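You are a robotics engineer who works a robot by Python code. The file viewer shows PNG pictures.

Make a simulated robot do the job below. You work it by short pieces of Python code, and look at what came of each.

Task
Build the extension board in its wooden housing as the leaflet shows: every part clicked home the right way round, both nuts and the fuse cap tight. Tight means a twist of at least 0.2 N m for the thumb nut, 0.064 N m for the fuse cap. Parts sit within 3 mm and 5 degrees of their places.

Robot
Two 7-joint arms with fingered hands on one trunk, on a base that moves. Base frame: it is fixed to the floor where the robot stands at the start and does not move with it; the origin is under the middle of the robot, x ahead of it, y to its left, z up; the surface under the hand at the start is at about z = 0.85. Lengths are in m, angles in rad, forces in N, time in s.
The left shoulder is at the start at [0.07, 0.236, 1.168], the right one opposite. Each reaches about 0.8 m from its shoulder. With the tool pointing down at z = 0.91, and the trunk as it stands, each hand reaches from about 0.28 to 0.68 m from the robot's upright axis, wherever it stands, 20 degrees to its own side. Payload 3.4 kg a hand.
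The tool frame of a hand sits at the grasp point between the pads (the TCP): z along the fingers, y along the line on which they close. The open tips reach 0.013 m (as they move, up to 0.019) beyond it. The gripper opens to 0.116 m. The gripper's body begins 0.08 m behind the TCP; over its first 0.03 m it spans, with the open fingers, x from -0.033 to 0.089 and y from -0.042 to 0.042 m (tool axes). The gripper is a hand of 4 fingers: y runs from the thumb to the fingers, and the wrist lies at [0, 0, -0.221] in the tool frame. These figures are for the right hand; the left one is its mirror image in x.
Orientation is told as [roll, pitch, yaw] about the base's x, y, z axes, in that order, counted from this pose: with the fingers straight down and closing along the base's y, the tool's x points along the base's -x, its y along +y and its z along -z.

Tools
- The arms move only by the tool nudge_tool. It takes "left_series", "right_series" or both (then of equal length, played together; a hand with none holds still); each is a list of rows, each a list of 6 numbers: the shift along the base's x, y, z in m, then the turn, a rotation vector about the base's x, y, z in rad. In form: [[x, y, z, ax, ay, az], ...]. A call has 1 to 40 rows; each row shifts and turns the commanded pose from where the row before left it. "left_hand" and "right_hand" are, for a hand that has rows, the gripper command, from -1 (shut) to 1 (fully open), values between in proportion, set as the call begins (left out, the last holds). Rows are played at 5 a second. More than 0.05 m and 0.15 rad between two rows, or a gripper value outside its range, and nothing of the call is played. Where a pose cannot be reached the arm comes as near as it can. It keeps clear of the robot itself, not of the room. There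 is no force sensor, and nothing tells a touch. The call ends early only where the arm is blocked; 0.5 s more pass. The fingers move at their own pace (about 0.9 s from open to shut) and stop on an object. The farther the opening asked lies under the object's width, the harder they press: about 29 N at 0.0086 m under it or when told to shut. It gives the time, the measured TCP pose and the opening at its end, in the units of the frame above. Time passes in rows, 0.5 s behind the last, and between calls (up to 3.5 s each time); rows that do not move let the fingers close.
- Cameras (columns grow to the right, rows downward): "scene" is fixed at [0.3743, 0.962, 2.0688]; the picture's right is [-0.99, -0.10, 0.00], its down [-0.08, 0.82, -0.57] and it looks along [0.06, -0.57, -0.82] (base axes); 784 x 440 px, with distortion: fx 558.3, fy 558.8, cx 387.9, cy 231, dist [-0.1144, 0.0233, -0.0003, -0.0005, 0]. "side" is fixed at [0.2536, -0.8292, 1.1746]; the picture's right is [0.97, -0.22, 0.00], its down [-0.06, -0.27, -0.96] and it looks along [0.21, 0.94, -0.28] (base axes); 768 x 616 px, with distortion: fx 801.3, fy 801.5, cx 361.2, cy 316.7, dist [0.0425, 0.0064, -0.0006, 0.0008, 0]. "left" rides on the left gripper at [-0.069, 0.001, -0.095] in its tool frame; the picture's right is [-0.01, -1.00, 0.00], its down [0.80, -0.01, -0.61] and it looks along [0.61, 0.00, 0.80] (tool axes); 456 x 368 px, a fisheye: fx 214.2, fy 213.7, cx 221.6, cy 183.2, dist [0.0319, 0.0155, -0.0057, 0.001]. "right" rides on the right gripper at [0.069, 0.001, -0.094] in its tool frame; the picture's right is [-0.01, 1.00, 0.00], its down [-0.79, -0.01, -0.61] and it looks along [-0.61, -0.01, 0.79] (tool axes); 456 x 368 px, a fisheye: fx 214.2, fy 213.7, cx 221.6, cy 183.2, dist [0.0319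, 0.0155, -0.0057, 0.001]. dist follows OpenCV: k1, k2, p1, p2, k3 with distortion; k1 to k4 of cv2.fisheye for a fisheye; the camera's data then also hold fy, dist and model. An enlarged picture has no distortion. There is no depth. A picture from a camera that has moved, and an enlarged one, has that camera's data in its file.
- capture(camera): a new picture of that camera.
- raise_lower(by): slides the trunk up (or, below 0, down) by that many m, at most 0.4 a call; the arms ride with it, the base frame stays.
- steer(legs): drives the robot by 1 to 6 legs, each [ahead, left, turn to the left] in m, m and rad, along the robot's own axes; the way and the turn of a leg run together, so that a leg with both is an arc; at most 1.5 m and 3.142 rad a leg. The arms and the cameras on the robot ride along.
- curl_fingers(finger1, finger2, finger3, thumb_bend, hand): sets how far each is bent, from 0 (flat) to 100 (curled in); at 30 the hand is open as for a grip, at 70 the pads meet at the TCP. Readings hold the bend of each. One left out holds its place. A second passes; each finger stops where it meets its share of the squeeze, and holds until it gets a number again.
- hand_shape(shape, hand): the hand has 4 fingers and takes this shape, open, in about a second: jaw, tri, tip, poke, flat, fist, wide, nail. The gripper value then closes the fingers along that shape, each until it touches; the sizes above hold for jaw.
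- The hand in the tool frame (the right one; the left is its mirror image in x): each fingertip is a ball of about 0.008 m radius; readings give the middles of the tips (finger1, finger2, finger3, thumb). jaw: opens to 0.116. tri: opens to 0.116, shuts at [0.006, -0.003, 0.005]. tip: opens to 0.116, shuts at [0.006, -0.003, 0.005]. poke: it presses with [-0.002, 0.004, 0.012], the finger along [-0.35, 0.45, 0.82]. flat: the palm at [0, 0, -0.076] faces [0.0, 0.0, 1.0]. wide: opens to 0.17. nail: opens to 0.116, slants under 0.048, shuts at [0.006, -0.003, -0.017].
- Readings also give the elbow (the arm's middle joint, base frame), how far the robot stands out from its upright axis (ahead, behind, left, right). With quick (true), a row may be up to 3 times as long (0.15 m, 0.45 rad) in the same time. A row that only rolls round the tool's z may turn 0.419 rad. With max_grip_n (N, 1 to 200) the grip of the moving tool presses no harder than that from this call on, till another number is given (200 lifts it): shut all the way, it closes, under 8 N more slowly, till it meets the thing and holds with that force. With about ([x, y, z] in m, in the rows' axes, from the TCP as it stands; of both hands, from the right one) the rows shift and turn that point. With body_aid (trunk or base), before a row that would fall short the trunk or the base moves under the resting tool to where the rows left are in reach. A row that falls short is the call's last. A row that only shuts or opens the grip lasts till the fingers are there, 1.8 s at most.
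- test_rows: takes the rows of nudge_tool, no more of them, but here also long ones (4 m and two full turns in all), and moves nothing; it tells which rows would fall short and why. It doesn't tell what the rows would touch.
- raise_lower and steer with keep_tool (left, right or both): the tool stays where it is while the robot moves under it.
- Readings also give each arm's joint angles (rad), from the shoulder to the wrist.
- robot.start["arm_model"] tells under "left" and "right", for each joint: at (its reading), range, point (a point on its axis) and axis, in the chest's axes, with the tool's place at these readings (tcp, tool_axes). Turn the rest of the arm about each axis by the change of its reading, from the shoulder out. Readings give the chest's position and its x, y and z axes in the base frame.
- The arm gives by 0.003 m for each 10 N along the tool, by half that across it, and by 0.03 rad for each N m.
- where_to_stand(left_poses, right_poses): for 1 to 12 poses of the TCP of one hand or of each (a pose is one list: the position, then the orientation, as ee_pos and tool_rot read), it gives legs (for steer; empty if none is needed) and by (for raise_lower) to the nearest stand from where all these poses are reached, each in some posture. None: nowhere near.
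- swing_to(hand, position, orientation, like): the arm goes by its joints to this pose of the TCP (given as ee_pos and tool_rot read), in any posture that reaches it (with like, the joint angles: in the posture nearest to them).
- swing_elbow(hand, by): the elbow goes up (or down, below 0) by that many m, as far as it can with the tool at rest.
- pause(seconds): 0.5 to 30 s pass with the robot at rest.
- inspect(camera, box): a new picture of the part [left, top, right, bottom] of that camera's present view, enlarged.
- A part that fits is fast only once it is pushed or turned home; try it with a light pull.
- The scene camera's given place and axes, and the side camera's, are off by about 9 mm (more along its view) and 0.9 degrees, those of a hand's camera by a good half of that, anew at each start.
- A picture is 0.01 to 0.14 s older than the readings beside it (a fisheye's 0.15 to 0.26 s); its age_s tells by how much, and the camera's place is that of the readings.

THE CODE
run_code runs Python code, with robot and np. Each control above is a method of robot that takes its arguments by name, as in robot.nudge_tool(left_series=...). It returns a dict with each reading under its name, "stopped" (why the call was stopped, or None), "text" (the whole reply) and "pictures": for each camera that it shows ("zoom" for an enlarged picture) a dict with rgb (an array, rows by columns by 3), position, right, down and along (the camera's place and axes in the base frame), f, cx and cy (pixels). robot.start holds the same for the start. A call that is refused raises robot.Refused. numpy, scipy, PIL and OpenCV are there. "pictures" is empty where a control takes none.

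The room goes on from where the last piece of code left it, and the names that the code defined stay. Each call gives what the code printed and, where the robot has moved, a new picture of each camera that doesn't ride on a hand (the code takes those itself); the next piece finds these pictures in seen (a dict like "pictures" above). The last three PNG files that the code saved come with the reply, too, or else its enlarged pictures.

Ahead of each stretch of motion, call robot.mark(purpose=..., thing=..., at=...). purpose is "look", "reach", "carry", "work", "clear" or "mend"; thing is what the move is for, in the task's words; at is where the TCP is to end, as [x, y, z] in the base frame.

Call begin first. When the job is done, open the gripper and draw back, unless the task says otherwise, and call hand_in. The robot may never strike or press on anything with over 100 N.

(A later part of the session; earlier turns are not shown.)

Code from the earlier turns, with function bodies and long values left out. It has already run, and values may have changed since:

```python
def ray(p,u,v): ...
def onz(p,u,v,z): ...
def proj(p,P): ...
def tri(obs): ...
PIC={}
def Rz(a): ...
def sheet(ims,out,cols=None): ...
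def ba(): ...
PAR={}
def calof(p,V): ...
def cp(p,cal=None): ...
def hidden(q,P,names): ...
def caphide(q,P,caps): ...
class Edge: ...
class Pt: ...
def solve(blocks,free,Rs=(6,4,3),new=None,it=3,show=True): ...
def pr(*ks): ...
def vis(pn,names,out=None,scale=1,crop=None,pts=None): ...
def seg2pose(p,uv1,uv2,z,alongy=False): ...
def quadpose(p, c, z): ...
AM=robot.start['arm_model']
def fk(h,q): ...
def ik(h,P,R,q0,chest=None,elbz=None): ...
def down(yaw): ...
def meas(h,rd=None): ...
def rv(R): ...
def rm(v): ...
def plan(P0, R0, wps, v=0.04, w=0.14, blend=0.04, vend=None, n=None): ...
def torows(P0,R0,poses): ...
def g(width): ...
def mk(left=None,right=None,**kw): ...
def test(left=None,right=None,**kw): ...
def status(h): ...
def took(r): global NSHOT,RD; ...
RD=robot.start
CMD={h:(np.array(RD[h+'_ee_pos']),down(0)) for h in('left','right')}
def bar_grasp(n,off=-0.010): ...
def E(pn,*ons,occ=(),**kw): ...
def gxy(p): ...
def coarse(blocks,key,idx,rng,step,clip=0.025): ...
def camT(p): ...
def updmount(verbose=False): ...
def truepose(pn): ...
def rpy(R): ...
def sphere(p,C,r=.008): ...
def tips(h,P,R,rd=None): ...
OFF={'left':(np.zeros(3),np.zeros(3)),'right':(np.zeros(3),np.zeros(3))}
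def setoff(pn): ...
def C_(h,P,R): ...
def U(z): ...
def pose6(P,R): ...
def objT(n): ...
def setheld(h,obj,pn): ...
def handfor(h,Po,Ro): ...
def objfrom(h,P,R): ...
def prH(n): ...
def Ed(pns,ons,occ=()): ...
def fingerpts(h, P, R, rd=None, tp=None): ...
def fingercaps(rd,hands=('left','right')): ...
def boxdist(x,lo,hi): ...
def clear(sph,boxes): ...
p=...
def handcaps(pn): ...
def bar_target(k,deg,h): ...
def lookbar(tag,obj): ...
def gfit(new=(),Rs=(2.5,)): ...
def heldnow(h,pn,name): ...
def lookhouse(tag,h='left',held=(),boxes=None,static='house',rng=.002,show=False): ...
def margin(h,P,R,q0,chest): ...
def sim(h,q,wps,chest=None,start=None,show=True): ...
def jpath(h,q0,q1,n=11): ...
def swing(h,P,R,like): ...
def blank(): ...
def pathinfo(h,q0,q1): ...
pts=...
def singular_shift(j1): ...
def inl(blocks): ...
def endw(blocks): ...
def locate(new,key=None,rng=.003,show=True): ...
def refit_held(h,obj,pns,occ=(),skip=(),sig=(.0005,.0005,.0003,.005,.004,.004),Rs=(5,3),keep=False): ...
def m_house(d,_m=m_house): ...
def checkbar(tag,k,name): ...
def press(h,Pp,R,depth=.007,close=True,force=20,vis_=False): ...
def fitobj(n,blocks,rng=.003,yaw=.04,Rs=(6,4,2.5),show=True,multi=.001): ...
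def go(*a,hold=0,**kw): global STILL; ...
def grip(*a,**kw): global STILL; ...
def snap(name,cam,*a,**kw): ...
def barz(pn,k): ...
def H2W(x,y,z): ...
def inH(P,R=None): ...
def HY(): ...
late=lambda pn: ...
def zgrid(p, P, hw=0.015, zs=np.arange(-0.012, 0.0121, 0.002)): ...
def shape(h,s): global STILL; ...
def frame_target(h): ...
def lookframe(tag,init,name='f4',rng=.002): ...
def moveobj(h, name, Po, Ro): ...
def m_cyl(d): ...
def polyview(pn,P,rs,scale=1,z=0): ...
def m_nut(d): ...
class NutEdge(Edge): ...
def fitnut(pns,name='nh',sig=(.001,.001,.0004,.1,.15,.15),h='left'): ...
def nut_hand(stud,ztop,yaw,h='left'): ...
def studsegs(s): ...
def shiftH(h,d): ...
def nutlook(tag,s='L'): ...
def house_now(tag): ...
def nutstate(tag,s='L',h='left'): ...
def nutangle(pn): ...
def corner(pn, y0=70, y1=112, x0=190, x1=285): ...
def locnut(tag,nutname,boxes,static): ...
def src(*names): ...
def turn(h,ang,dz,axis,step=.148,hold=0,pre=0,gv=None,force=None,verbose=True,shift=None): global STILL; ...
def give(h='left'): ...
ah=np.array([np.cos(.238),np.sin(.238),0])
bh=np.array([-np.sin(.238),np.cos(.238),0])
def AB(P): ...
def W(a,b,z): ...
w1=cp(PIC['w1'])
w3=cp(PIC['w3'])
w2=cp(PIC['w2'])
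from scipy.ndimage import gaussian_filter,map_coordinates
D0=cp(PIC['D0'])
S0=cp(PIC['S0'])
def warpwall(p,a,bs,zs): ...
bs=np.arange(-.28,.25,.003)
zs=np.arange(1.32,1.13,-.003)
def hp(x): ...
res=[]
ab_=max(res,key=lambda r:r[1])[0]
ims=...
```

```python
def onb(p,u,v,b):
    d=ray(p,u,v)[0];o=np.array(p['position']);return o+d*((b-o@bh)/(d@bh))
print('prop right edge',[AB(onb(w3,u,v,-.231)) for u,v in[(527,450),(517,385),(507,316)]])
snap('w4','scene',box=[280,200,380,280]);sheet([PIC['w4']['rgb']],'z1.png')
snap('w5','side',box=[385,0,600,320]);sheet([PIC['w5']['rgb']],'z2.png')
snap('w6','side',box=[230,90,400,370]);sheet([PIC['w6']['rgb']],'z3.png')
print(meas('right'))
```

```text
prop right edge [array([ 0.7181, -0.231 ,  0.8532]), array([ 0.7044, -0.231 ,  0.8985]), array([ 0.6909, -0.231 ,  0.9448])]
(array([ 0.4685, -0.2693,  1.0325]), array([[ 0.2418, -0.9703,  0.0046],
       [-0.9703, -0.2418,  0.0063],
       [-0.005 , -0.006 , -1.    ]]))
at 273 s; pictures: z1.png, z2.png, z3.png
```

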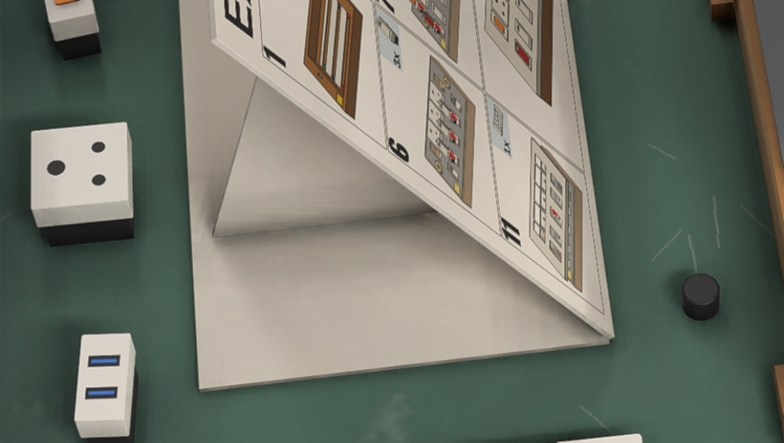

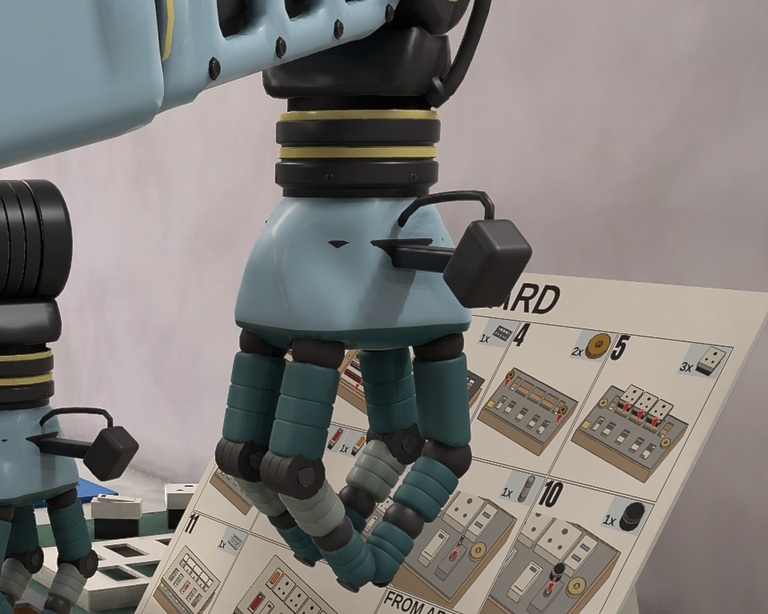

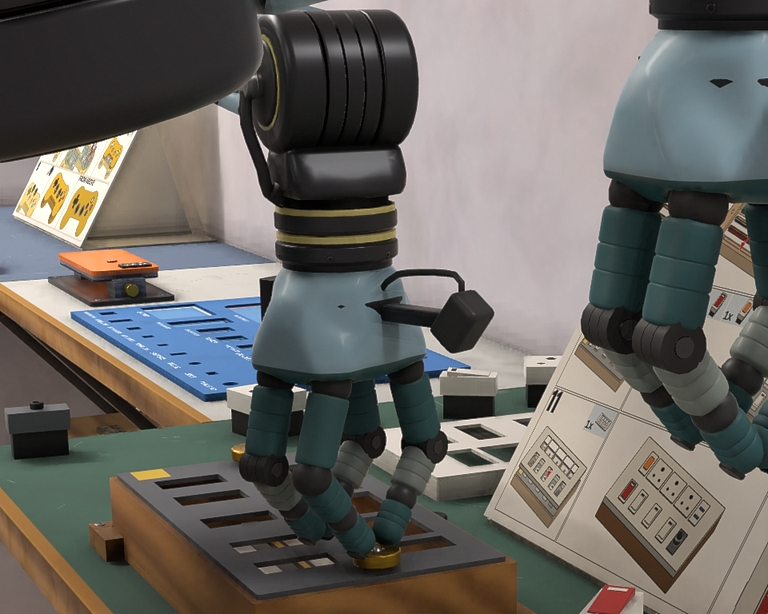

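```python
am=robot.start['arm_model']
for h in('left','right'):
    print(h,type(am[h]))
    print(am[h])
import dis
dis.dis(ik)
```

```text
BINARY_OP                4 (@)
               STORE_DEREF             15 (Rl)
               LOAD_GLOBAL              0 (np)
               LOAD_ATTR                3 (array + NULL|self)
               LOAD_GLOBAL              8 (AM)
               LOAD_DEREF               0 (h)
               BINARY_SUBSCR
               LOAD_CONST               5 ('range')
               BINARY_SUBSCR
               CALL                     1
               STORE_FAST               7 (rg)

  13           LOAD_FAST               14 (Pl)
               LOAD_FAST               15 (Rl)
               LOAD_FAST               16 (c)
               LOAD_FAST                5 (elbz)
               LOAD_FAST                0 (h)
               LOAD_FAST                3 (q0)
               BUILD_TUPLE              6
               LOAD_CONST               6 (<code object f at 0x7fc3c0427480, file "<string>", line 13>)
               MAKE_FUNCTION
               SET_FUNCTION_ATTRIBUTE   8 (closure)
               STORE_FAST               8 (f)

  17           LOAD_GLOBAL             11 (least_squares + NULL)
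               LOAD_FAST                8 (f)
               LOAD_GLOBAL              0 (np)
               LOAD_ATTR               13 (clip + NULL|self)
               LOAD_DEREF               3 (q0)
               LOAD_FAST                7 (rg)
               LOAD_CONST               0 (None)
               LOAD_CONST               0 (None)
               BUILD_SLICE              2
               LOAD_CONST               7 (0)
               BUILD_TUPLE              2
               BINARY_SUBSCR
               LOAD_CONST               8 (0.001)
               BINARY_OP                0 (+)
               LOAD_FAST                7 (rg)
               LOAD_CONST               0 (None)
               LOAD_CONST               0 (None)
               BUILD_SLICE              2
               LOAD_CONST               9 (1)
               BUILD_TUPLE              2
               BINARY_SUBSCR
               LOAD_CONST               8 (0.001)
               BINARY_OP               10 (-)
               CALL                     3
               LOAD_FAST                7 (rg)
               LOAD_CONST               0 (None)
               LOAD_CONST               0 (None)
               BUILD_SLICE              2
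               LOAD_CONST               7 (0)
               BUILD_TUPLE              2
               BINARY_SUBSCR
               LOAD_FAST                7 (rg)
               LOAD_CONST               0 (None)
               LOAD_CONST               0 (None)
               BUILD_SLICE              2
               LOAD_CONST               9 (1)
               BUILD_TUPLE              2
               BINARY_SUBSCR
               BUILD_TUPLE              2
               LOAD_CONST              10 (('bounds',))
               CALL_KW                  3
               STORE_FAST               9 (s)

  18           LOAD_GLOBAL             15 (fk + NULL)
               LOAD_DEREF               0 (h)
               LOAD_FAST                9 (s)
               LOAD_ATTR               16 (x)
               CALL                     2
               UNPACK_SEQUENCE          4
               STORE_FAST_STORE_FAST  171 (p, r)
               STORE_FAST_STORE_FAST  205 (pts, ax)

  19           LOAD_FAST                9 (s)
               LOAD_ATTR               16 (x)
               LOAD_GLOBAL              0 (np)
               LOAD_ATTR               18 (linalg)
               LOAD_ATTR               21 (norm + NULL|self)
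               LOAD_FAST                9 (s)
               LOAD_ATTR               22 (fun)
               LOAD_CONST               0 (None)
               LOAD_CONST               4 (3)
               BINARY_SLICE
               CALL                     1
               LOAD_CONST              11 (100)
               BINARY_OP               11 (/)
               LOAD_GLOBAL              0 (np)
               LOAD_ATTR               18 (linalg)
               LOAD_ATTR               21 (norm + NULL|self)
               LOAD_FAST                9 (s)
               LOAD_ATTR               22 (fun)
               LOAD_CONST               4 (3)
               LOAD_CONST              12 (6)
               BINARY_SLICE
               CALL                     1
               LOAD_CONST              13 (30)
               BINARY_OP               11 (/)
               LOAD_CONST              14 (0.2)
               BINARY_OP                5 (*)
               BINARY_OP                0 (+)
               LOAD_FAST               12 (pts)
               LOAD_GLOBAL              7 (Rz + NULL)
               LOAD_FAST                6 (yaw)
               CALL                     1
               LOAD_ATTR               24 (T)
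               BINARY_OP                4 (@)
               LOAD_DEREF              16 (c)
               BINARY_OP                0 (+)
               LOAD_FAST               13 (ax)
               LOAD_GLOBAL              7 (Rz + NULL)
               LOAD_FAST                6 (yaw)
               CALL                     1
               LOAD_ATTR               24 (T)
               BINARY_OP                4 (@)
               BUILD_TUPLE              4
               RETURN_VALUE

Disassembly of <code object f at 0x7fc3c0427480, file "<string>", line 13>:
  --           COPY_FREE_VARS           6

  13           RESUME                   0

  14           LOAD_GLOBAL              1 (fk + NULL)
               LOAD_DEREF              10 (h)
               LOAD_FAST                0 (q)
               CALL                     2
               UNPACK_SEQUENCE          4
               STORE_FAST_STORE_FAST   18 (p, r)
               STORE_FAST_STORE_FAST   52 (pts, _)
               LOAD_FAST                1 (p)
               LOAD_DEREF               6 (Pl)
               BINARY_OP               10 (-)
               LOAD_CONST               1 (100)
               BINARY_OP                5 (*)
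               LOAD_GLOBAL              2 (Rot)
               LOAD_ATTR                5 (from_matrix + NULL|self)
               LOAD_FAST                2 (r)
               LOAD_DEREF               7 (Rl)
               LOAD_ATTR                6 (T)
               BINARY_OP                4 (@)
               CALL                     1
               LOAD_ATTR                9 (as_rotvec + NULL|self)
               CALL                     0
               LOAD_CONST               2 (30)
               BINARY_OP                5 (*)
               LOAD_FAST                0 (q)
               LOAD_DEREF              11 (q0)
               BINARY_OP               10 (-)
               LOAD_CONST               3 (0.02)
               BINARY_OP                5 (*)
               BUILD_LIST               3
               STORE_FAST               5 (e)

  15           LOAD_DEREF               9 (elbz)
               POP_JUMP_IF_NONE        36 (to L1)
               LOAD_FAST                5 (e)
               LOAD_ATTR               11 (append + NULL|self)
               LOAD_FAST                3 (pts)
               LOAD_CONST               4 (3)
               BINARY_SUBSCR
               LOAD_CONST               5 (2)
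               BINARY_SUBSCR
               LOAD_DEREF               8 (c)
               LOAD_CONST               5 (2)
               BINARY_SUBSCR
               BINARY_OP                0 (+)
               LOAD_DEREF               9 (elbz)
               BINARY_OP               10 (-)
               LOAD_CONST               6 (1.0)
               BINARY_OP                5 (*)
               BUILD_LIST               1
               CALL                     1
               POP_TOP

  16   L1:     LOAD_GLOBAL             12 (np)
               LOAD_ATTR               15 (concatenate + NULL|self)
               LOAD_FAST                5 (e)
               CALL                     1
               RETURN_VALUE
at 273 s; pictures: none, as the robot has not moved
```

```python
for h in('left','right'):
    print(h,{k:np.round(v,3).tolist() for k,v in AM[h].items()})
print(robot.start['left_elbow'],robot.start['right_elbow'],robot.start['chest position'],robot.start['left_joint angles'],robot.start['left_ee_pos'])
p,R,pts,ax=fk('left',np.array(RD['left_joint angles']));print(pts.round(3),p.round(3))
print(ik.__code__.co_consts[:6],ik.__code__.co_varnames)
```

```text
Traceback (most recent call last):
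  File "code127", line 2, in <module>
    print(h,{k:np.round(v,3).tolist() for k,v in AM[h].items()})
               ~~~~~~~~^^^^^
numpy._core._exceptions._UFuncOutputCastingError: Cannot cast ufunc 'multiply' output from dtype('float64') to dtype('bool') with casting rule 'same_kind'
at 273 s; pictures: none, as the robot has not moved
```

```python
for h in('left','right'):
    print(h,AM[h])
print(robot.start['left_elbow'],robot.start['right_elbow'],robot.start['chest position'],robot.start['left_joint angles'],robot.start['left_ee_pos'])
p,R,pts,ax=fk('left',np.array(RD['left_joint angles']));print(pts.round(3),p.round(3))
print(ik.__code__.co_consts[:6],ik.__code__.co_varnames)
```

```text
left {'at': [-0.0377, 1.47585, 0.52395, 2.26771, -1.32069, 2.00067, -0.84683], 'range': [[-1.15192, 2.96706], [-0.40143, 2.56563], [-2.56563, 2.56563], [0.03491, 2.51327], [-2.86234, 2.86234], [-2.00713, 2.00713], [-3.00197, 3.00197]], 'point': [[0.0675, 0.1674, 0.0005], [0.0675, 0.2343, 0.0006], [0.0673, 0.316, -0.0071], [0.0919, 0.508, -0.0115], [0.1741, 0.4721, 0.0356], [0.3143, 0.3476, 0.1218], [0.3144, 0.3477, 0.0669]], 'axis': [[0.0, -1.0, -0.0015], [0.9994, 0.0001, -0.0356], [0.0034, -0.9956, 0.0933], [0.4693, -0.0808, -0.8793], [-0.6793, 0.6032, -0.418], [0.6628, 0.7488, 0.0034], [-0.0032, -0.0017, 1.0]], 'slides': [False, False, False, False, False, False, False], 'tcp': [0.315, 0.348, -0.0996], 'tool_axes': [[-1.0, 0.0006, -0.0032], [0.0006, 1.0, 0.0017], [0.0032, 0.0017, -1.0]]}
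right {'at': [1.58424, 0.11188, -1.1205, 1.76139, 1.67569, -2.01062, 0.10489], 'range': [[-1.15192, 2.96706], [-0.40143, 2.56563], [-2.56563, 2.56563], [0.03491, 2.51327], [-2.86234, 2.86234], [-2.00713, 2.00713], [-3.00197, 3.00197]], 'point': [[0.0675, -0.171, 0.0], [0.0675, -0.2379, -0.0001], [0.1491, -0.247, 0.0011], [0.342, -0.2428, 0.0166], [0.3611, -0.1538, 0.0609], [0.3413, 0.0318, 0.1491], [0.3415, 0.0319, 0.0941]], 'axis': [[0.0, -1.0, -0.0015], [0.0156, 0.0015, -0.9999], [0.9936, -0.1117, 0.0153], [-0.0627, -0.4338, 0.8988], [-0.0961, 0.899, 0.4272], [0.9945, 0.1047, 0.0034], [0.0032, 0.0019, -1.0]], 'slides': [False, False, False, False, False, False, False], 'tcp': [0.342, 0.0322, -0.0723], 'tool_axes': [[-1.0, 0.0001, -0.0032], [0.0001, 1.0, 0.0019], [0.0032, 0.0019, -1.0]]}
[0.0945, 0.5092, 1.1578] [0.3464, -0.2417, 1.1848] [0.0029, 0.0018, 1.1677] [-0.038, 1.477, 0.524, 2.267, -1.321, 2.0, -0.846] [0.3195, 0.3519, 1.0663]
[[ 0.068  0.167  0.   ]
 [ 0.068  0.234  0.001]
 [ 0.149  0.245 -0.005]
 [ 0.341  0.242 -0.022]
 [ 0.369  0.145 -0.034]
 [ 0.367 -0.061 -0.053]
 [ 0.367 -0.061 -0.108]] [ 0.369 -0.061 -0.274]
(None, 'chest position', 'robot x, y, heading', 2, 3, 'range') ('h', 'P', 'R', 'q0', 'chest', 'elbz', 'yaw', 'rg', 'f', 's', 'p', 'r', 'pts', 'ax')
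at 273 s; pictures: none, as the robot has not moved
```

```python
def fkq(h,q):
    m=AM[h];Rr=np.eye(3);t=np.zeros(3);pts=[];axs=[]
    for i in range(7):
        p=np.array(m['point'][i]);a=np.array(m['axis'][i]);a=a/np.linalg.norm(a);pts.append(Rr@p+t);axs.append(Rr@a)
        d=q[i]-m['at'][i];K=np.array([[0,-a[2],a[1]],[a[2],0,-a[0]],[-a[1],a[0],0]]);Q=np.eye(3)+np.sin(d)*K+(1-np.cos(d))*K@K
        t=Rr@(p-Q@p)+t;Rr=Rr@Q
    return Rr@np.array(m['tcp'])+t,Rr@np.array(m['tool_axes']).T,np.array(pts),np.array(axs)
def fkw(h,q,st):
    p,R,pts,ax=fkq(h,q);Y=Rz(st[3]);c=np.array(st[:3]);return Y@p+c,Y@R,pts@Y.T+c,ax@Y.T
def ikw(h,P,R,q,st,elbz=None,it=60):
    q=np.array(q,float);rg=np.array(AM[h]['range'])
    for _ in range(it):
        p,r,pts,ax=fkw(h,q,st);e=np.r_[P-p,rv(R@r.T)*.3];J=np.r_[np.cross(ax,p-pts).T,ax.T*.3]
        if elbz is not None:
            je=np.cross(ax,pts[3]-pts)[:,2]*(np.arange(7)<3);J=np.vstack([J,je*.05]);e=np.r_[e,(elbz-pts[3][2])*.05]
        if np.linalg.norm(e)<2e-5: break
        free=np.ones(7,bool)
        for _2 in range(3):
            Jf=J*free;dq=Jf.T@np.linalg.solve(Jf@Jf.T+1e-6*np.eye(len(e)),e);bad=((q+dq<rg[:,0])&(q<=rg[:,0]+1e-6))|((q+dq>rg[:,1])&(q>=rg[:,1]-1e-6))
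            if not (bad&free).any(): break
            free&=~bad
        dq*=min(1,.25/max(np.abs(dq).max(),1e-9));q=np.clip(q+dq,rg[:,0],rg[:,1])
    p,r,pts,ax=fkw(h,q,st);return q,np.linalg.norm(P-p)+.2*np.linalg.norm(rv(R@r.T)),pts,ax
def stance(a=None,b=None,z=None,hd=None):
    c=AB(RD['chest position']);return np.r_[W(c[0] if a is None else a,c[1] if b is None else b,c[2] if z is None else z),RD['robot x, y, heading'][2] if hd is None else hd]
def segd(X,A,B):
    d=B-A;u=np.clip(((X-A)@d)/(d@d),0,1);return np.linalg.norm(X-A-u[:,None]*d,axis=1)
def roomd(X):
    # distances of points to wall, leaflet sheet, prop
    X=np.atleast_2d(X);a=X@ah;b=X@bh;z=X[:,2];az=np.c_[a,z]
    ds=np.hypot(np.maximum(segd(az,np.array([.537,.851]),np.array([.688,1.114]))-.002,0),np.maximum(np.abs(b+.1045)-.2095,0))
    inside=(a<.718-.297*(z-.853))&(a>.537+.566*(z-.85))&(z>.85)
    dp=np.hypot(np.where(inside,0,segd(az,np.array([.7185,.853]),np.array([.657,1.06]))),np.maximum(np.abs(b+.1055)-.1255,0))
    return .826-a,ds,dp
def handsph(h,P,R,w):
    s=1 if h=='right' else -1;out=[(c,r) for c,r in fingerpts(h,P,R,tp=[[s*.019,w/2+.008,.005],[-s*.019,w/2+.008,.005],[-s*.019,-w/2-.008,.005],[s*.019,-w/2-.008,.005]])]
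    for x in(-1,1):
        for y in(-1,0,1): out+=[(P+R@np.array([x*.021,y*.030,-.090]),.012),(P+R@np.array([x*.018,y*.022,-.115]),.013)]
    for z in np.arange(-.13,-.2,-.015): out.append((P+R@np.array([0,0,z]),.032))
    for y in(-.007,.007):
        for x,z in[(.076,-.093),(.084,-.104),(.074,-.112),(.065,-.100),(.045,-.108)]: out.append((P+R@np.array([s*x,y,z]),.0055))
    return out
def armsph(pts,ax):
    S,E,Wr=pts[1],pts[3],pts[5];out={}
    out['upper']=[(S+(E-S)*u,.048) for u in np.linspace(0,1,8)]+[(E+ax[3]*d,.05) for d in(-.025,0,.025)]
    out['fore']=[(E+(Wr-E)*u,.042) for u in np.linspace(.05,.88,30)]
    e1=np.cross(ax[5],[0,0,1.]);e1/=np.linalg.norm(e1);e2=np.cross(ax[5],e1)
    out['wrist']=[(Wr+ax[5]*d+(e1*np.cos(t)+e2*np.sin(t))*.024,.010) for d in(-.027,.027) for t in np.arange(0,6.28,.5)]+[(Wr+ax[5]*d,.012) for d in(-.036,.036)]
    return out
def roomclear(h,P,R,w,pts,ax):
    d=armsph(pts,ax);d['hand']=handsph(h,P,R,w);o={}
    for k,sp in d.items():
        X=np.array([c for c,r in sp]);r=np.array([r for c,r in sp]);o[k]=[int(round(1000*(x-r).min())) for x in roomd(X)]
    return o
q0=np.array(RD['left_joint angles']);print(fkw('left',q0,stance())[0].round(4),RD['left_ee_pos'],fkw('left',q0,stance())[1].round(2),meas('left')[1].round(2))
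for n in['sock1','sw1','lamp','usb','sock2','sock3','sw2','sw3','redsw','holder','cover']: print(n,AB(PAR['P:'+n][:3]),round(PAR['P:'+n][3]-.238,3))
print(AB(H2W(0,0,0)),HY(),down(0).round(1))
# left camera is at tool -x: toward the robot for yaw TH+pi ; right camera at tool +x: toward the robot for yaw TH
for h,n,yaw,bb in[('left','sock1',.238+np.pi,-.06),('right','lamp',.238,-.06),('right','sw1',.238,-.06)]:
    P=PAR['P:'+n][:3].copy();P[2]=.884;R=down(yaw)
    for a in(.2,.23,.26,.29):
        for zc in(1.33,1.38,1.42):
            st=stance(a,bb,zc,.238);qi=[1.3,.3,-2.2 if h=='left' else -2.2,1.,-1.5 if h=='left' else 1.5,1. if h=='left' else -1.,0]
            q,e,pts,ax=ikw(h,P,R,qi,st,elbz=1.45,it=120);print(h,n,a,zc,round(e,4),q.round(2),AB(pts[3]).round(2),roomclear(h,P,R,.055,pts,ax)['fore'])
```

```text
[0.3749 0.026  0.917 ] [0.3764, 0.0263, 0.9164] [[-0.63  0.78  0.01]
 [ 0.78  0.63  0.  ]
 [-0.01  0.01 -1.  ]] [[-0.63  0.78  0.01]
 [ 0.78  0.63 -0.  ]
 [-0.01  0.   -1.  ]]
sock1 [ 0.7745 -0.0041  0.8845] -0.014
sw1 [ 0.7756 -0.2246  0.8845] 0.007
lamp [ 0.779  -0.1144  0.8845] -1.432
usb [0.7666 0.1133 0.8845] -1.666
sock2 [0.7439 0.3974 0.8845] 1.127
sock3 [0.4952 0.4031 0.8844] -2.918
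sw2 [0.6591 0.3809 0.8845] 2.574
sw3 [ 0.4731 -0.2629  0.8845] -0.034
redsw [ 0.4764 -0.1538  0.8845] 0.777
holder [0.3214 0.4179 0.8844] -3.249
cover [0.6626 0.2352 0.8664] -1.585
[0.3804 0.031  0.8945] 0.23802033602536174 [[-1.  0.  0.]
 [ 0.  1.  0.]
 [ 0.  0. -1.]]
left sock1 0.2 1.33 0.0061 [ 1.34 -0.2  -2.57  0.41 -0.73  1.02  2.05] [0.52 0.11 1.25] [45, -10, 54]
left sock1 0.2 1.38 0.0314 [ 1.13 -0.26 -2.57  0.13 -0.7   1.05  1.95] [0.49 0.09 1.25] [60, -11, 53]
left sock1 0.2 1.42 0.0594 [ 1.19 -0.18 -2.57  0.37 -0.71  0.9   2.02] [0.51 0.11 1.3 ] [73, -2, 62]
left sock1 0.23 1.33 0.0009 [ 1.49 -0.12 -2.57  0.77 -0.8   0.88  2.21] [0.56 0.13 1.28] [35, 6, 69]
left sock1 0.23 1.38 0.0022 [ 1.23 -0.2  -2.57  0.41 -0.79  0.93  2.08] [0.54 0.1  1.27] [39, -1, 63]
left sock1 0.23 1.42 0.0287 [ 1.17 -0.19 -2.57  0.4  -0.78  0.87  2.07] [0.53 0.11 1.29] [53, 2, 65]
left sock1 0.26 1.33 0.0005 [ 1.58 -0.07 -2.57  1.03 -0.89  0.78  2.36] [0.6  0.14 1.31] [31, 16, 77]
left sock1 0.26 1.38 0.0007 [ 1.39 -0.11 -2.57  0.8  -0.9   0.78  2.29] [0.59 0.13 1.31] [32, 14, 75]
left sock1 0.26 1.42 0.0013 [ 1.18 -0.18 -2.57  0.48 -0.86  0.83  2.16] [0.56 0.11 1.3 ] [36, 8, 71]
left sock1 0.29 1.33 0.0004 [ 1.64 -0.03 -2.57  1.22 -0.99  0.7   2.51] [0.63 0.15 1.33] [27, 24, 82]
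left sock1 0.29 1.38 0.0004 [ 1.47 -0.06 -2.57  1.03 -1.02  0.7   2.46] [0.63 0.14 1.33] [28, 23, 81]
left sock1 0.29 1.42 0.0005 [ 1.3  -0.11 -2.57  0.82 -1.    0.71  2.38] [0.61 0.13 1.33] [29, 21, 80]
right lamp 0.2 1.33 0.0096 [ 1.25 -0.26 -2.57  0.2   2.44 -1.1  -1.16] [ 0.51 -0.21  1.23] [44, -15, 49]
right lamp 0.2 1.38 0.0413 [ 1.27 -0.19 -2.57  0.41  2.43 -0.95 -1.09] [ 0.51 -0.23  1.28] [60, -3, 61]
right lamp 0.2 1.42 0.0636 [ 1.06 -0.26 -2.57  0.1   2.47 -1.01 -1.21] [ 0.48 -0.21  1.27] [74, -4, 60]
right lamp 0.23 1.33 0.001 [ 1.46 -0.14 -2.57  0.71  2.36 -0.9  -0.95] [ 0.56 -0.24  1.28] [32, 6, 69]
right lamp 0.23 1.38 0.0117 [ 1.28 -0.18 -2.57  0.51  2.34 -0.89 -1.01] [ 0.55 -0.23  1.28] [41, 3, 66]
right lamp 0.23 1.42 0.0348 [ 1.17 -0.19 -2.57  0.39  2.37 -0.88 -1.07] [ 0.53 -0.23  1.3 ] [52, 4, 67]
right lamp 0.26 1.33 0.0006 [ 1.56 -0.08 -2.57  0.98  2.27 -0.8  -0.8 ] [ 0.6  -0.26  1.3 ] [27, 18, 79]
right lamp 0.26 1.38 0.0008 [ 1.37 -0.13 -2.57  0.74  2.26 -0.81 -0.87] [ 0.59 -0.25  1.3 ] [29, 15, 77]
right lamp 0.26 1.42 0.0023 [ 1.13 -0.22 -2.57  0.37  2.3  -0.87 -1.03] [ 0.56 -0.22  1.29] [33, 6, 70]
right lamp 0.29 1.33 0.0004 [ 1.63 -0.05 -2.57  1.18  2.18 -0.72 -0.65] [ 0.63 -0.27  1.32] [23, 27, 84]
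right lamp 0.29 1.38 0.0005 [ 1.45 -0.08 -2.57  0.99  2.15 -0.71 -0.7 ] [ 0.62 -0.26  1.32] [24, 26, 84]
right lamp 0.29 1.42 0.0006 [ 1.29 -0.13 -2.57  0.77  2.16 -0.73 -0.79] [ 0.61 -0.25  1.32] [26, 22, 82]
right sw1 0.2 1.33 0.0009 [ 1.48  0.08 -2.57  0.73  2.38 -0.89 -1.17] [ 0.54 -0.3   1.28] [38, 1, 66]
right sw1 0.2 1.38 0.0047 [ 1.24 -0.02 -2.57  0.38  2.44 -0.93 -1.3 ] [ 0.52 -0.28  1.27] [43, -5, 60]
right sw1 0.2 1.42 0.0283 [ 1.1  -0.07 -2.57  0.2   2.5  -0.93 -1.38] [ 0.5  -0.26  1.28] [58, -5, 59]
right sw1 0.23 1.33 0.0005 [ 1.57  0.16 -2.57  1.01  2.26 -0.79 -1.02] [ 0.57 -0.33  1.31] [33, 11, 74]
right sw1 0.23 1.38 0.0007 [ 1.39  0.09 -2.57  0.78  2.3  -0.78 -1.1 ] [ 0.56 -0.31  1.31] [34, 10, 73]
right sw1 0.23 1.42 0.0016 [ 1.19  0.   -2.57  0.45  2.39 -0.83 -1.25] [ 0.54 -0.28  1.3 ] [38, 4, 68]
right sw1 0.26 1.33 0.0004 [ 1.64  0.22 -2.57  1.22  2.13 -0.72 -0.87] [ 0.6  -0.34  1.32] [30, 19, 79]
right sw1 0.26 1.38 0.0004 [ 1.47  0.17 -2.57  1.03  2.15 -0.69 -0.93] [ 0.6  -0.33  1.33] [30, 19, 79]
right sw1 0.26 1.42 0.0005 [ 1.32  0.11 -2.57  0.82  2.22 -0.69 -1.03] [ 0.59 -0.31  1.33] [31, 17, 78]
right sw1 0.29 1.33 0.0003 [ 1.68  0.27 -2.57  1.39  1.99 -0.67 -0.71] [ 0.63 -0.36  1.34] [26, 25, 83]
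right sw1 0.29 1.38 0.0003 [ 1.52  0.22 -2.57  1.23  2.   -0.63 -0.76] [ 0.63 -0.34  1.34] [26, 26, 83]
right sw1 0.29 1.42 0.0003 [ 1.39  0.17 -2.57  1.05  2.04 -0.61 -0.84] [ 0.62 -0.33  1.35] [27, 25, 83]
at 273 s; pictures: none, as the robot has not moved
```

```python
snap('u1','side',box=[40,200,360,460]);snap('u2','scene',box=[400,240,620,440]);snap('u3','side',box=[150,420,450,616])
def br(x,gm=.7): return (255*(np.asarray(x)/255.)**gm).astype(np.uint8)
sheet([br(PIC['u1']['rgb'])],'z1.png');sheet([br(PIC['u2']['rgb'])],'z2.png');sheet([br(PIC['u3']['rgb'])],'z3.png')
print(robot.start['stands out'],RD['stands out'])
```

```text
[0.415, 0.263, 0.579, 0.302] [0.444, 0.263, 0.302, 0.571]
at 273 s; pictures: z1.png, z2.png, z3.png
```

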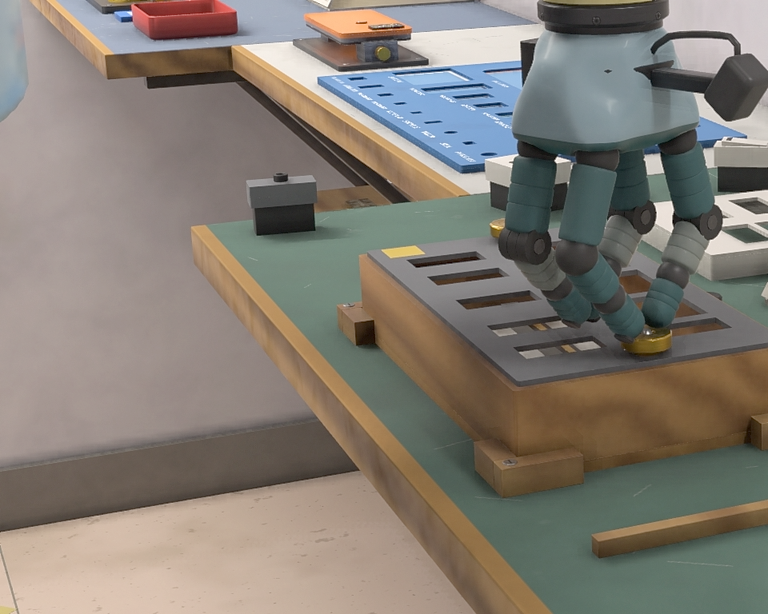

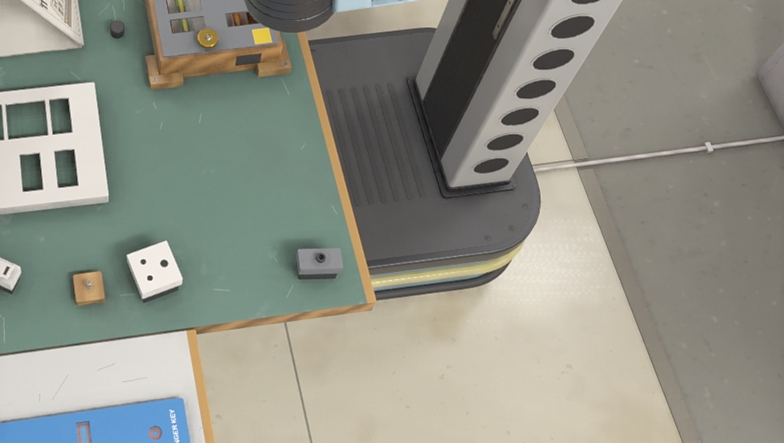

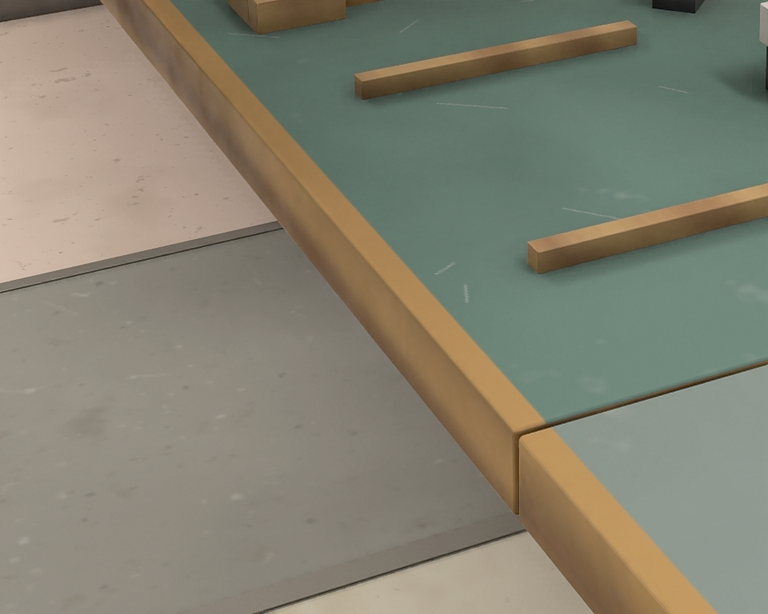

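```python
def trows(h,wps,start=None):
    P0,R0=CMD[h];rows=[]
    for P,R in wps:
        rows.append([float(x) for x in np.r_[P-P0,rv(R@R0.T)]]);P0,R0=P,R
    r=robot.test_rows(**{h+'_series':rows});return r['text']
cz=RD['chest position'][2]
for dzc in(1.25,1.33,1.41):
  for da in(.24,.2,.17,.13,.08):
    t=trows('right',[(W(.003+.3,-.1,cz+.917-dzc),down(.238+np.pi/2)),(W(.003+da,.03,cz+.917-dzc),down(.238+np.pi/2))]);print(dzc,da,t[:330].replace('\n',' | '))
```

```text
1.25 0.24 every row is in reach | right fingertips at the last pose, as now bent (base frame): [[0.226, 0.067, 0.856], [0.221, 0.105, 0.857], [0.23, 0.108, 0.857], [0.235, 0.07, 0.857]]
1.25 0.2 every row is in reach | right fingertips at the last pose, as now bent (base frame): [[0.187, 0.058, 0.856], [0.182, 0.096, 0.857], [0.192, 0.098, 0.857], [0.197, 0.06, 0.857]]
1.25 0.17 every row is in reach | right fingertips at the last pose, as now bent (base frame): [[0.158, 0.051, 0.856], [0.153, 0.089, 0.857], [0.162, 0.091, 0.857], [0.167, 0.053, 0.857]]
1.25 0.13 right hand would fall short: row 2 (row 2: the arm would meet the robot's body; short by 0.045 m and 0.0 rad; the last pose is in reach with the trunk moved by 0.1 m; with body_aid the robot looks for a place from which the rows are in reach) | right fingertips at the last pose, as now bent (base frame): [[0.119, 0.041, 0.856], [0
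1.25 0.08 right hand would fall short: row 2 (row 2: the arm would meet the robot's body; short by 0.1 m and 0.0 rad; the last pose is in reach with the trunk moved by 0.1 m; with body_aid the robot looks for a place from which the rows are in reach) | right fingertips at the last pose, as now bent (base frame): [[0.07, 0.03, 0.856], [0.065
1.33 0.24 right hand would fall short: row 1, 2 (row 1: the arm would meet the other arm; short by 0.031 m and 0.0 rad; another posture of the arm reaches the last pose; with body_aid the robot looks for a place from which the rows are in reach) | right fingertips at the last pose, as now bent (base frame): [[0.226, 0.067, 0.776], [0.221, 0
1.33 0.2 right hand would fall short: row 1 (row 1: the arm would meet the other arm; short by 0.031 m and 0.0 rad; another posture of the arm reaches the last pose; with body_aid the robot looks for a place from which the rows are in reach) | right fingertips at the last pose, as now bent (base frame): [[0.187, 0.058, 0.776], [0.182, 0.09
1.33 0.17 right hand would fall short: row 1 (row 1: the arm would meet the other arm; short by 0.031 m and 0.0 rad; another posture of the arm reaches the last pose; with body_aid the robot looks for a place from which the rows are in reach) | right fingertips at the last pose, as now bent (base frame): [[0.158, 0.051, 0.776], [0.153, 0.08
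1.33 0.13 right hand would fall short: row 1, 2 (row 1: the arm would meet the other arm; short by 0.031 m and 0.0 rad; the last pose is in reach with the trunk moved by 0.05 m; with body_aid the robot looks for a place from which the rows are in reach) | right fingertips at the last pose, as now bent (base frame): [[0.119, 0.041, 0.776], [
1.33 0.08 right hand would fall short: row 1, 2 (row 1: the arm would meet the other arm; short by 0.031 m and 0.0 rad; the last pose is in reach with the trunk moved by 0.05 m; with body_aid the robot looks for a place from which the rows are in reach) | right fingertips at the last pose, as now bent (base frame): [[0.07, 0.03, 0.776], [0.
1.41 0.24 right hand would fall short: row 1, 2 (row 1: the arm would meet the other arm; short by 0.07 m and 0.0 rad; another posture of the arm reaches the last pose; with body_aid the robot looks for a place from which the rows are in reach) | right fingertips at the last pose, as now bent (base frame): [[0.226, 0.067, 0.696], [0.221, 0.
1.41 0.2 right hand would fall short: row 1, 2 (row 1: the arm would meet the other arm; short by 0.07 m and 0.0 rad; another posture of the arm reaches the last pose; with body_aid the robot looks for a place from which the rows are in reach) | right fingertips at the last pose, as now bent (base frame): [[0.187, 0.058, 0.696], [0.182, 0.
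1.41 0.17 right hand would fall short: row 1, 2 (row 1: the arm would meet the other arm; short by 0.07 m and 0.0 rad; another posture of the arm reaches the last pose; with body_aid the robot looks for a place from which the rows are in reach) | right fingertips at the last pose, as now bent (base frame): [[0.158, 0.051, 0.696], [0.153, 0.
1.41 0.13 right hand would fall short: row 1, 2 (row 1: the arm would meet the other arm; short by 0.07 m and 0.0 rad; another posture of the arm reaches the last pose; with body_aid the robot looks for a place from which the rows are in reach) | right fingertips at the last pose, as now bent (base frame): [[0.119, 0.041, 0.696], [0.114, 0.
1.41 0.08 right hand would fall short: row 1, 2 (row 1: the arm would meet the other arm; short by 0.07 m and 0.0 rad; another posture of the arm reaches the last pose; with body_aid the robot looks for a place from which the rows are in reach) | right fingertips at the last pose, as now bent (base frame): [[0.07, 0.03, 0.696], [0.065, 0.06
at 273 s; pictures: scene, side
```

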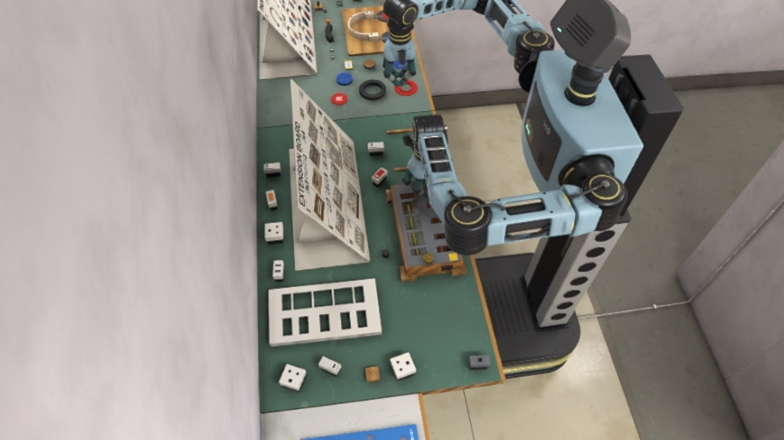

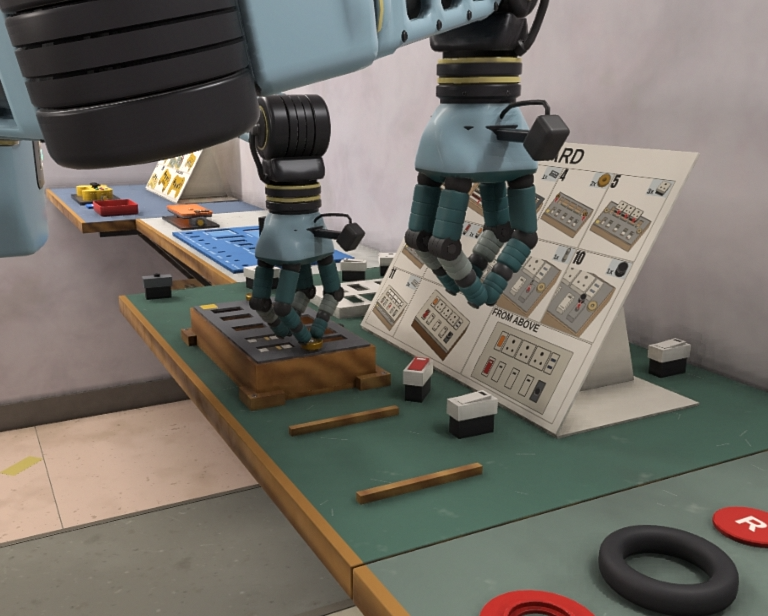

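```python
def simw(h,q,P0,R0,wps,st,chk=None,w=.055):
    worst=0;cl={};qs=[]
    for Pp_,Rr in plan(P0,R0,wps,v=.02,w=.12):
        q,e,pts,ax=ikw(h,Pp_,Rr,q,st,it=12);worst=max(worst,e);qs.append(q)
        if chk:
            for k,v in roomclear(h,Pp_,Rr,w,pts,ax).items(): cl[k]=np.minimum(cl.get(k,v),v)
    return q,worst,pts,cl,np.array(qs)
Ps=PAR['P:sock1'][:3].copy();Ps[2]=1.18;Rs_=down(.238+np.pi)
stF=stance(.28,-.06,1.33,.238)
qF,e,pts,ax=ikw('left',Ps-U(.296),Rs_,[1.6,0,-2.5,1.2,-1,.7,2.4],stF,elbz=1.45,it=100)
qU,e,pts,cl,_=simw('left',qF,Ps-U(.296),Rs_,[(Ps,Rs_)],stF,chk=True);print(qF.round(2),qU.round(2),e,AB(pts[3]),cl)
for a,b in[(.15,0),(.15,-.03),(.15,-.06),(.12,-.03),(.12,-.06),(.08,-.06),(.05,-.06)]:
  for zc in(1.33,1.25):
    st=stance(a,b,zc,.238);P0=Ps+st[:3]-stF[:3]
    q,e,pts,cl,qs=simw('left',qU,P0,Rs_,[(H2W(.033,.05,.15),Rs_),(H2W(.033,.05,.017),Rs_)],st)
    q2,e2,p2,_=ikw('left',H2W(.033,.05,.017),Rs_,q,st,elbz=1.6)
    P2=PAR['P:sock2'][:3];S=fkw('left',q,st)[2][1];print(a,b,zc,q.round(2),round(e,4),AB(pts[3]).round(2),'up j7',q2[6].round(2),'sock2 dist',np.linalg.norm(P2+U(.221)-S).round(3))
```

```text
[ 1.62 -0.04 -2.57  1.16 -0.95  0.73  2.46] [ 2.28  0.17 -2.32  1.46 -0.74  1.19  2.42] 1.8616932450427551e-06 [0.5677 0.2    1.4934] {'upper': array([152, 169, 248]), 'fore': array([28, 27, 85]), 'wrist': array([ 5, 39, 83]), 'hand': array([19, -3,  9])}
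0.15 0 1.33 [ 2.3  -0.4  -2.57  2.16 -0.79  0.26  3.  ] 0.0803 [0.42 0.11 1.48] up j7 3.0 sock2 dist 0.595
0.15 0 1.25 [ 2.53 -0.4  -2.57  2.36 -0.74  0.09  3.  ] 0.0117 [0.38 0.11 1.44] up j7 3.0 sock2 dist 0.57
0.15 -0.03 1.33 [ 2.38 -0.4  -2.57  2.25 -0.78  0.22  3.  ] 0.0971 [0.4  0.08 1.49] up j7 3.0 sock2 dist 0.604
0.15 -0.03 1.25 [ 2.6  -0.4  -2.57  2.44 -0.72  0.02  3.  ] 0.0382 [0.36 0.08 1.45] up j7 3.0 sock2 dist 0.579
0.15 -0.06 1.33 [ 0.58  0.9  -1.37  2.28 -2.41  1.51  2.92] 0.0434 [0.33 0.37 1.17] up j7 3.0 sock2 dist 0.614
0.15 -0.06 1.25 [ 0.66  0.92 -1.22  2.47 -2.22  1.71  2.97] 0.0412 [0.34 0.38 1.11] up j7 3.0 sock2 dist 0.59
0.12 -0.03 1.33 [ 1.85  0.3  -2.57  2.02 -1.51  0.62  3.  ] 0.0513 [0.45 0.27 1.38] up j7 3.0 sock2 dist 0.631
0.12 -0.03 1.25 [ 2.2   0.24 -2.57  2.23 -1.27  0.6   3.  ] 0.0349 [0.42 0.25 1.39] up j7 3.0 sock2 dist 0.607
0.12 -0.06 1.33 [ 1.83  0.5  -2.57  2.09 -1.69  0.68  3.  ] 0.0456 [0.43 0.29 1.37] up j7 3.0 sock2 dist 0.64
0.12 -0.06 1.25 [ 2.13  0.53 -2.57  2.3  -1.51  0.74  3.  ] 0.0321 [0.41 0.3  1.36] up j7 3.0 sock2 dist 0.617
0.08 -0.06 1.33 [ 1.83  0.43 -2.57  2.01 -1.64  0.66  3.  ] 0.0244 [0.4  0.27 1.37] up j7 3.0 sock2 dist 0.675
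0.08 -0.06 1.25 [ 2.12  0.46 -2.57  2.21 -1.49  0.71  3.  ] 0.0108 [0.37 0.28 1.36] up j7 3.0 sock2 dist 0.653
0.05 -0.06 1.33 [ 1.83  0.39 -2.57  1.94 -1.62  0.65  3.  ] 0.0084 [0.37 0.26 1.38] up j7 3.0 sock2 dist 0.702
0.05 -0.06 1.25 [ 2.11  0.42 -2.57  2.12 -1.45  0.7   2.96] 0.0 [0.35 0.27 1.36] up j7 2.96 sock2 dist 0.681
at 273 s; pictures: none, as the robot has not moved
```

```python
OFF['left']=(np.array([-.0005,.001,.003]),np.zeros(3))
ps=PAR['P:sock3'];yaw=ps[3]+np.pi/2;Pg=np.r_[ps[:2],.8845];Rg=down(yaw)
P0,R0=CMD['left']
wp=[(P0+U(.05),R0),(np.r_[ps[0],ps[1]-.05,.965],Rg),C_('left',Pg+U(.04),Rg)]
test(left=wp)
robot.mark(purpose="clear",thing="right thumb nut",at=[float(x) for x in P0+U(.05)])
go(left=wp[:1],lg=g(.062),force=20,pre=1,v=.025)
robot.mark(purpose="reach",thing="socket",at=[float(x) for x in Pg])
go(left=wp[1:],hold=2)
snap('k3a','left',Pg,55);snap('k3w','left',box=[0,0,456,368])
print(RD['left_joint angles'],RD['left_width'])
handcaps('k3a');vis('k3a',['sock3'],'z1.png',2)
```

```text
16 rows: every row is in reach
left fingertips at the last pose, as now bent (base frame): [[0.403, 0.498, 0.923], [0.378, 0.528, 0.924], [0.37, 0.524, 0.923], [0.384, 0.487, 0.924]]
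  left t=275.2 [0.3771 0.0242 0.965 ] [ 0.003 -0.004 -0.907] w 0.0617 meas-cmd [-0.9  2.3  4.7] [ 0.2 -3.6 13. ]
    q [ 1.57  0.13 -1.58  1.72 -1.58  1.56 -1.12] elb [0.2795, 0.3153, 1.1924]
  left t=279.4 [0.3851 0.5107 0.9257] [ 0.     0.005 -1.098] w 0.0617 meas-cmd [-1.6  3.3  4.2] [ 4.5  2.3 10.8]
    q [ 1.44  1.2  -1.54  1.54 -1.62  1.48 -2.56] elb [0.0809, 0.5122, 1.1764]
[1.445, 1.201, -1.543, 1.538, -1.618, 1.48, -2.56] 0.0617
at 279 s; pictures: scene, side, z1.png
```

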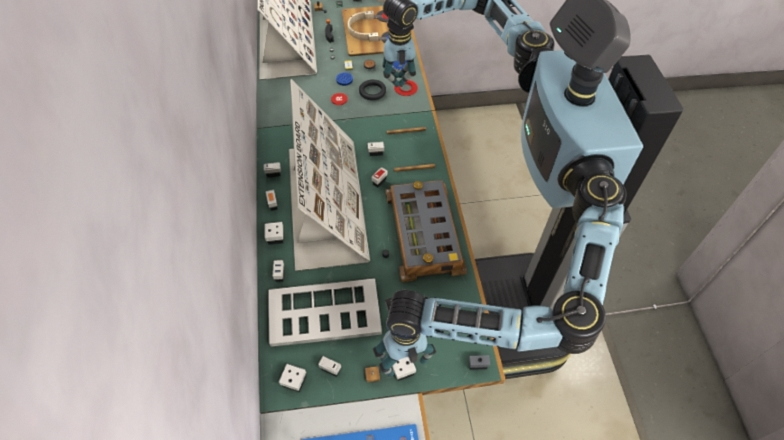

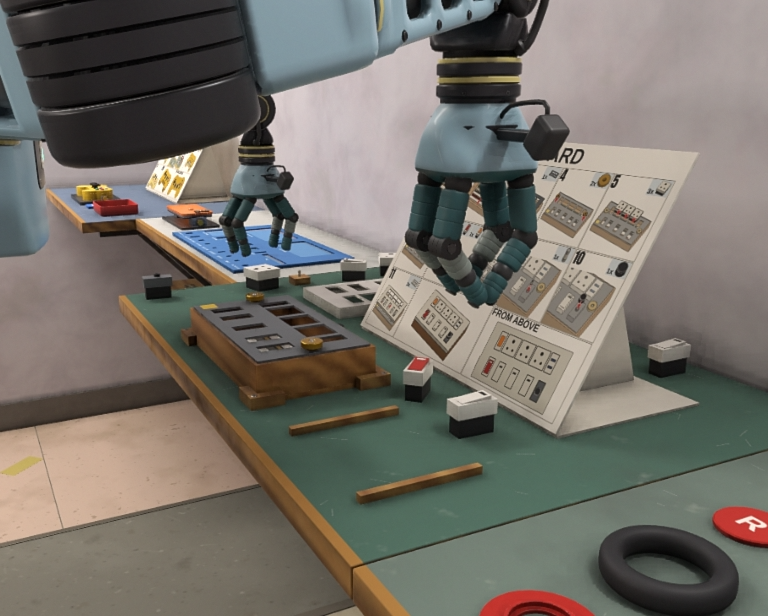

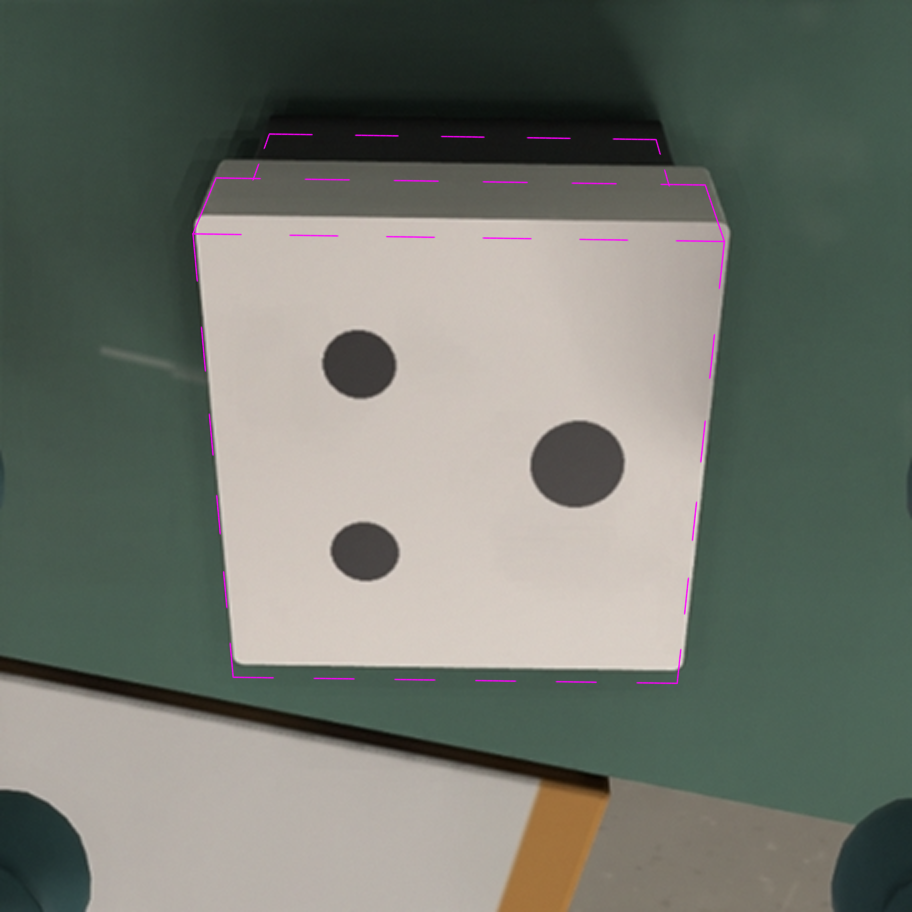

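```python
def boxat(h,P,half):
    p=robot.capture(camera=h)['pictures'][h];u,v=proj(p,P)[0];return [int(max(0,u-half)),int(max(0,v-half)),int(min(456,u+half)),int(min(368,v+half))]
def lookobj(tag,h,name,half=55,rng=.004,out='z1.png',occ=()):
    P=PAR['P:'+name][:3]
    ns=lookhouse(tag,h=h,boxes=[boxat(h,P-U(.008),half)],static=name,rng=rng)
    Pt,Rt=truepose(ns[0]);Po,Ro=objT(name);print(' obj in tool',np.round(Rt.T@(Po-Pt)*1000,2),'yaw diff',round((rpy(Rt)[2]-PAR['P:'+name][3]+np.pi/4)%(np.pi/2)-np.pi/4,4))
    vis(ns[0],[name],out,2);return ns
ns=lookobj('k3b','left','sock3')
snap('k3f','left',[.454,.528,.865],22);snap('k3h','left',PAR['P:holder'][:3],24)
sheet([PIC['k3f']['rgb'],PIC['k3h']['rgb']],'z2.png')
```

```text
fit [0.09] [-0.4  0.4  1.6 -4.5  0.4  0.8]
 true left [0.3853 0.511  0.9256] [-0.0012  0.0094 -1.0996] true-cmd [-1.44  3.58  4.06] [7.9 5.3 9.2]
 obj in tool [-3.11 -0.29 41.12] yaw diff 0.0092
at 279 s; pictures: z1.png, z2.png
```

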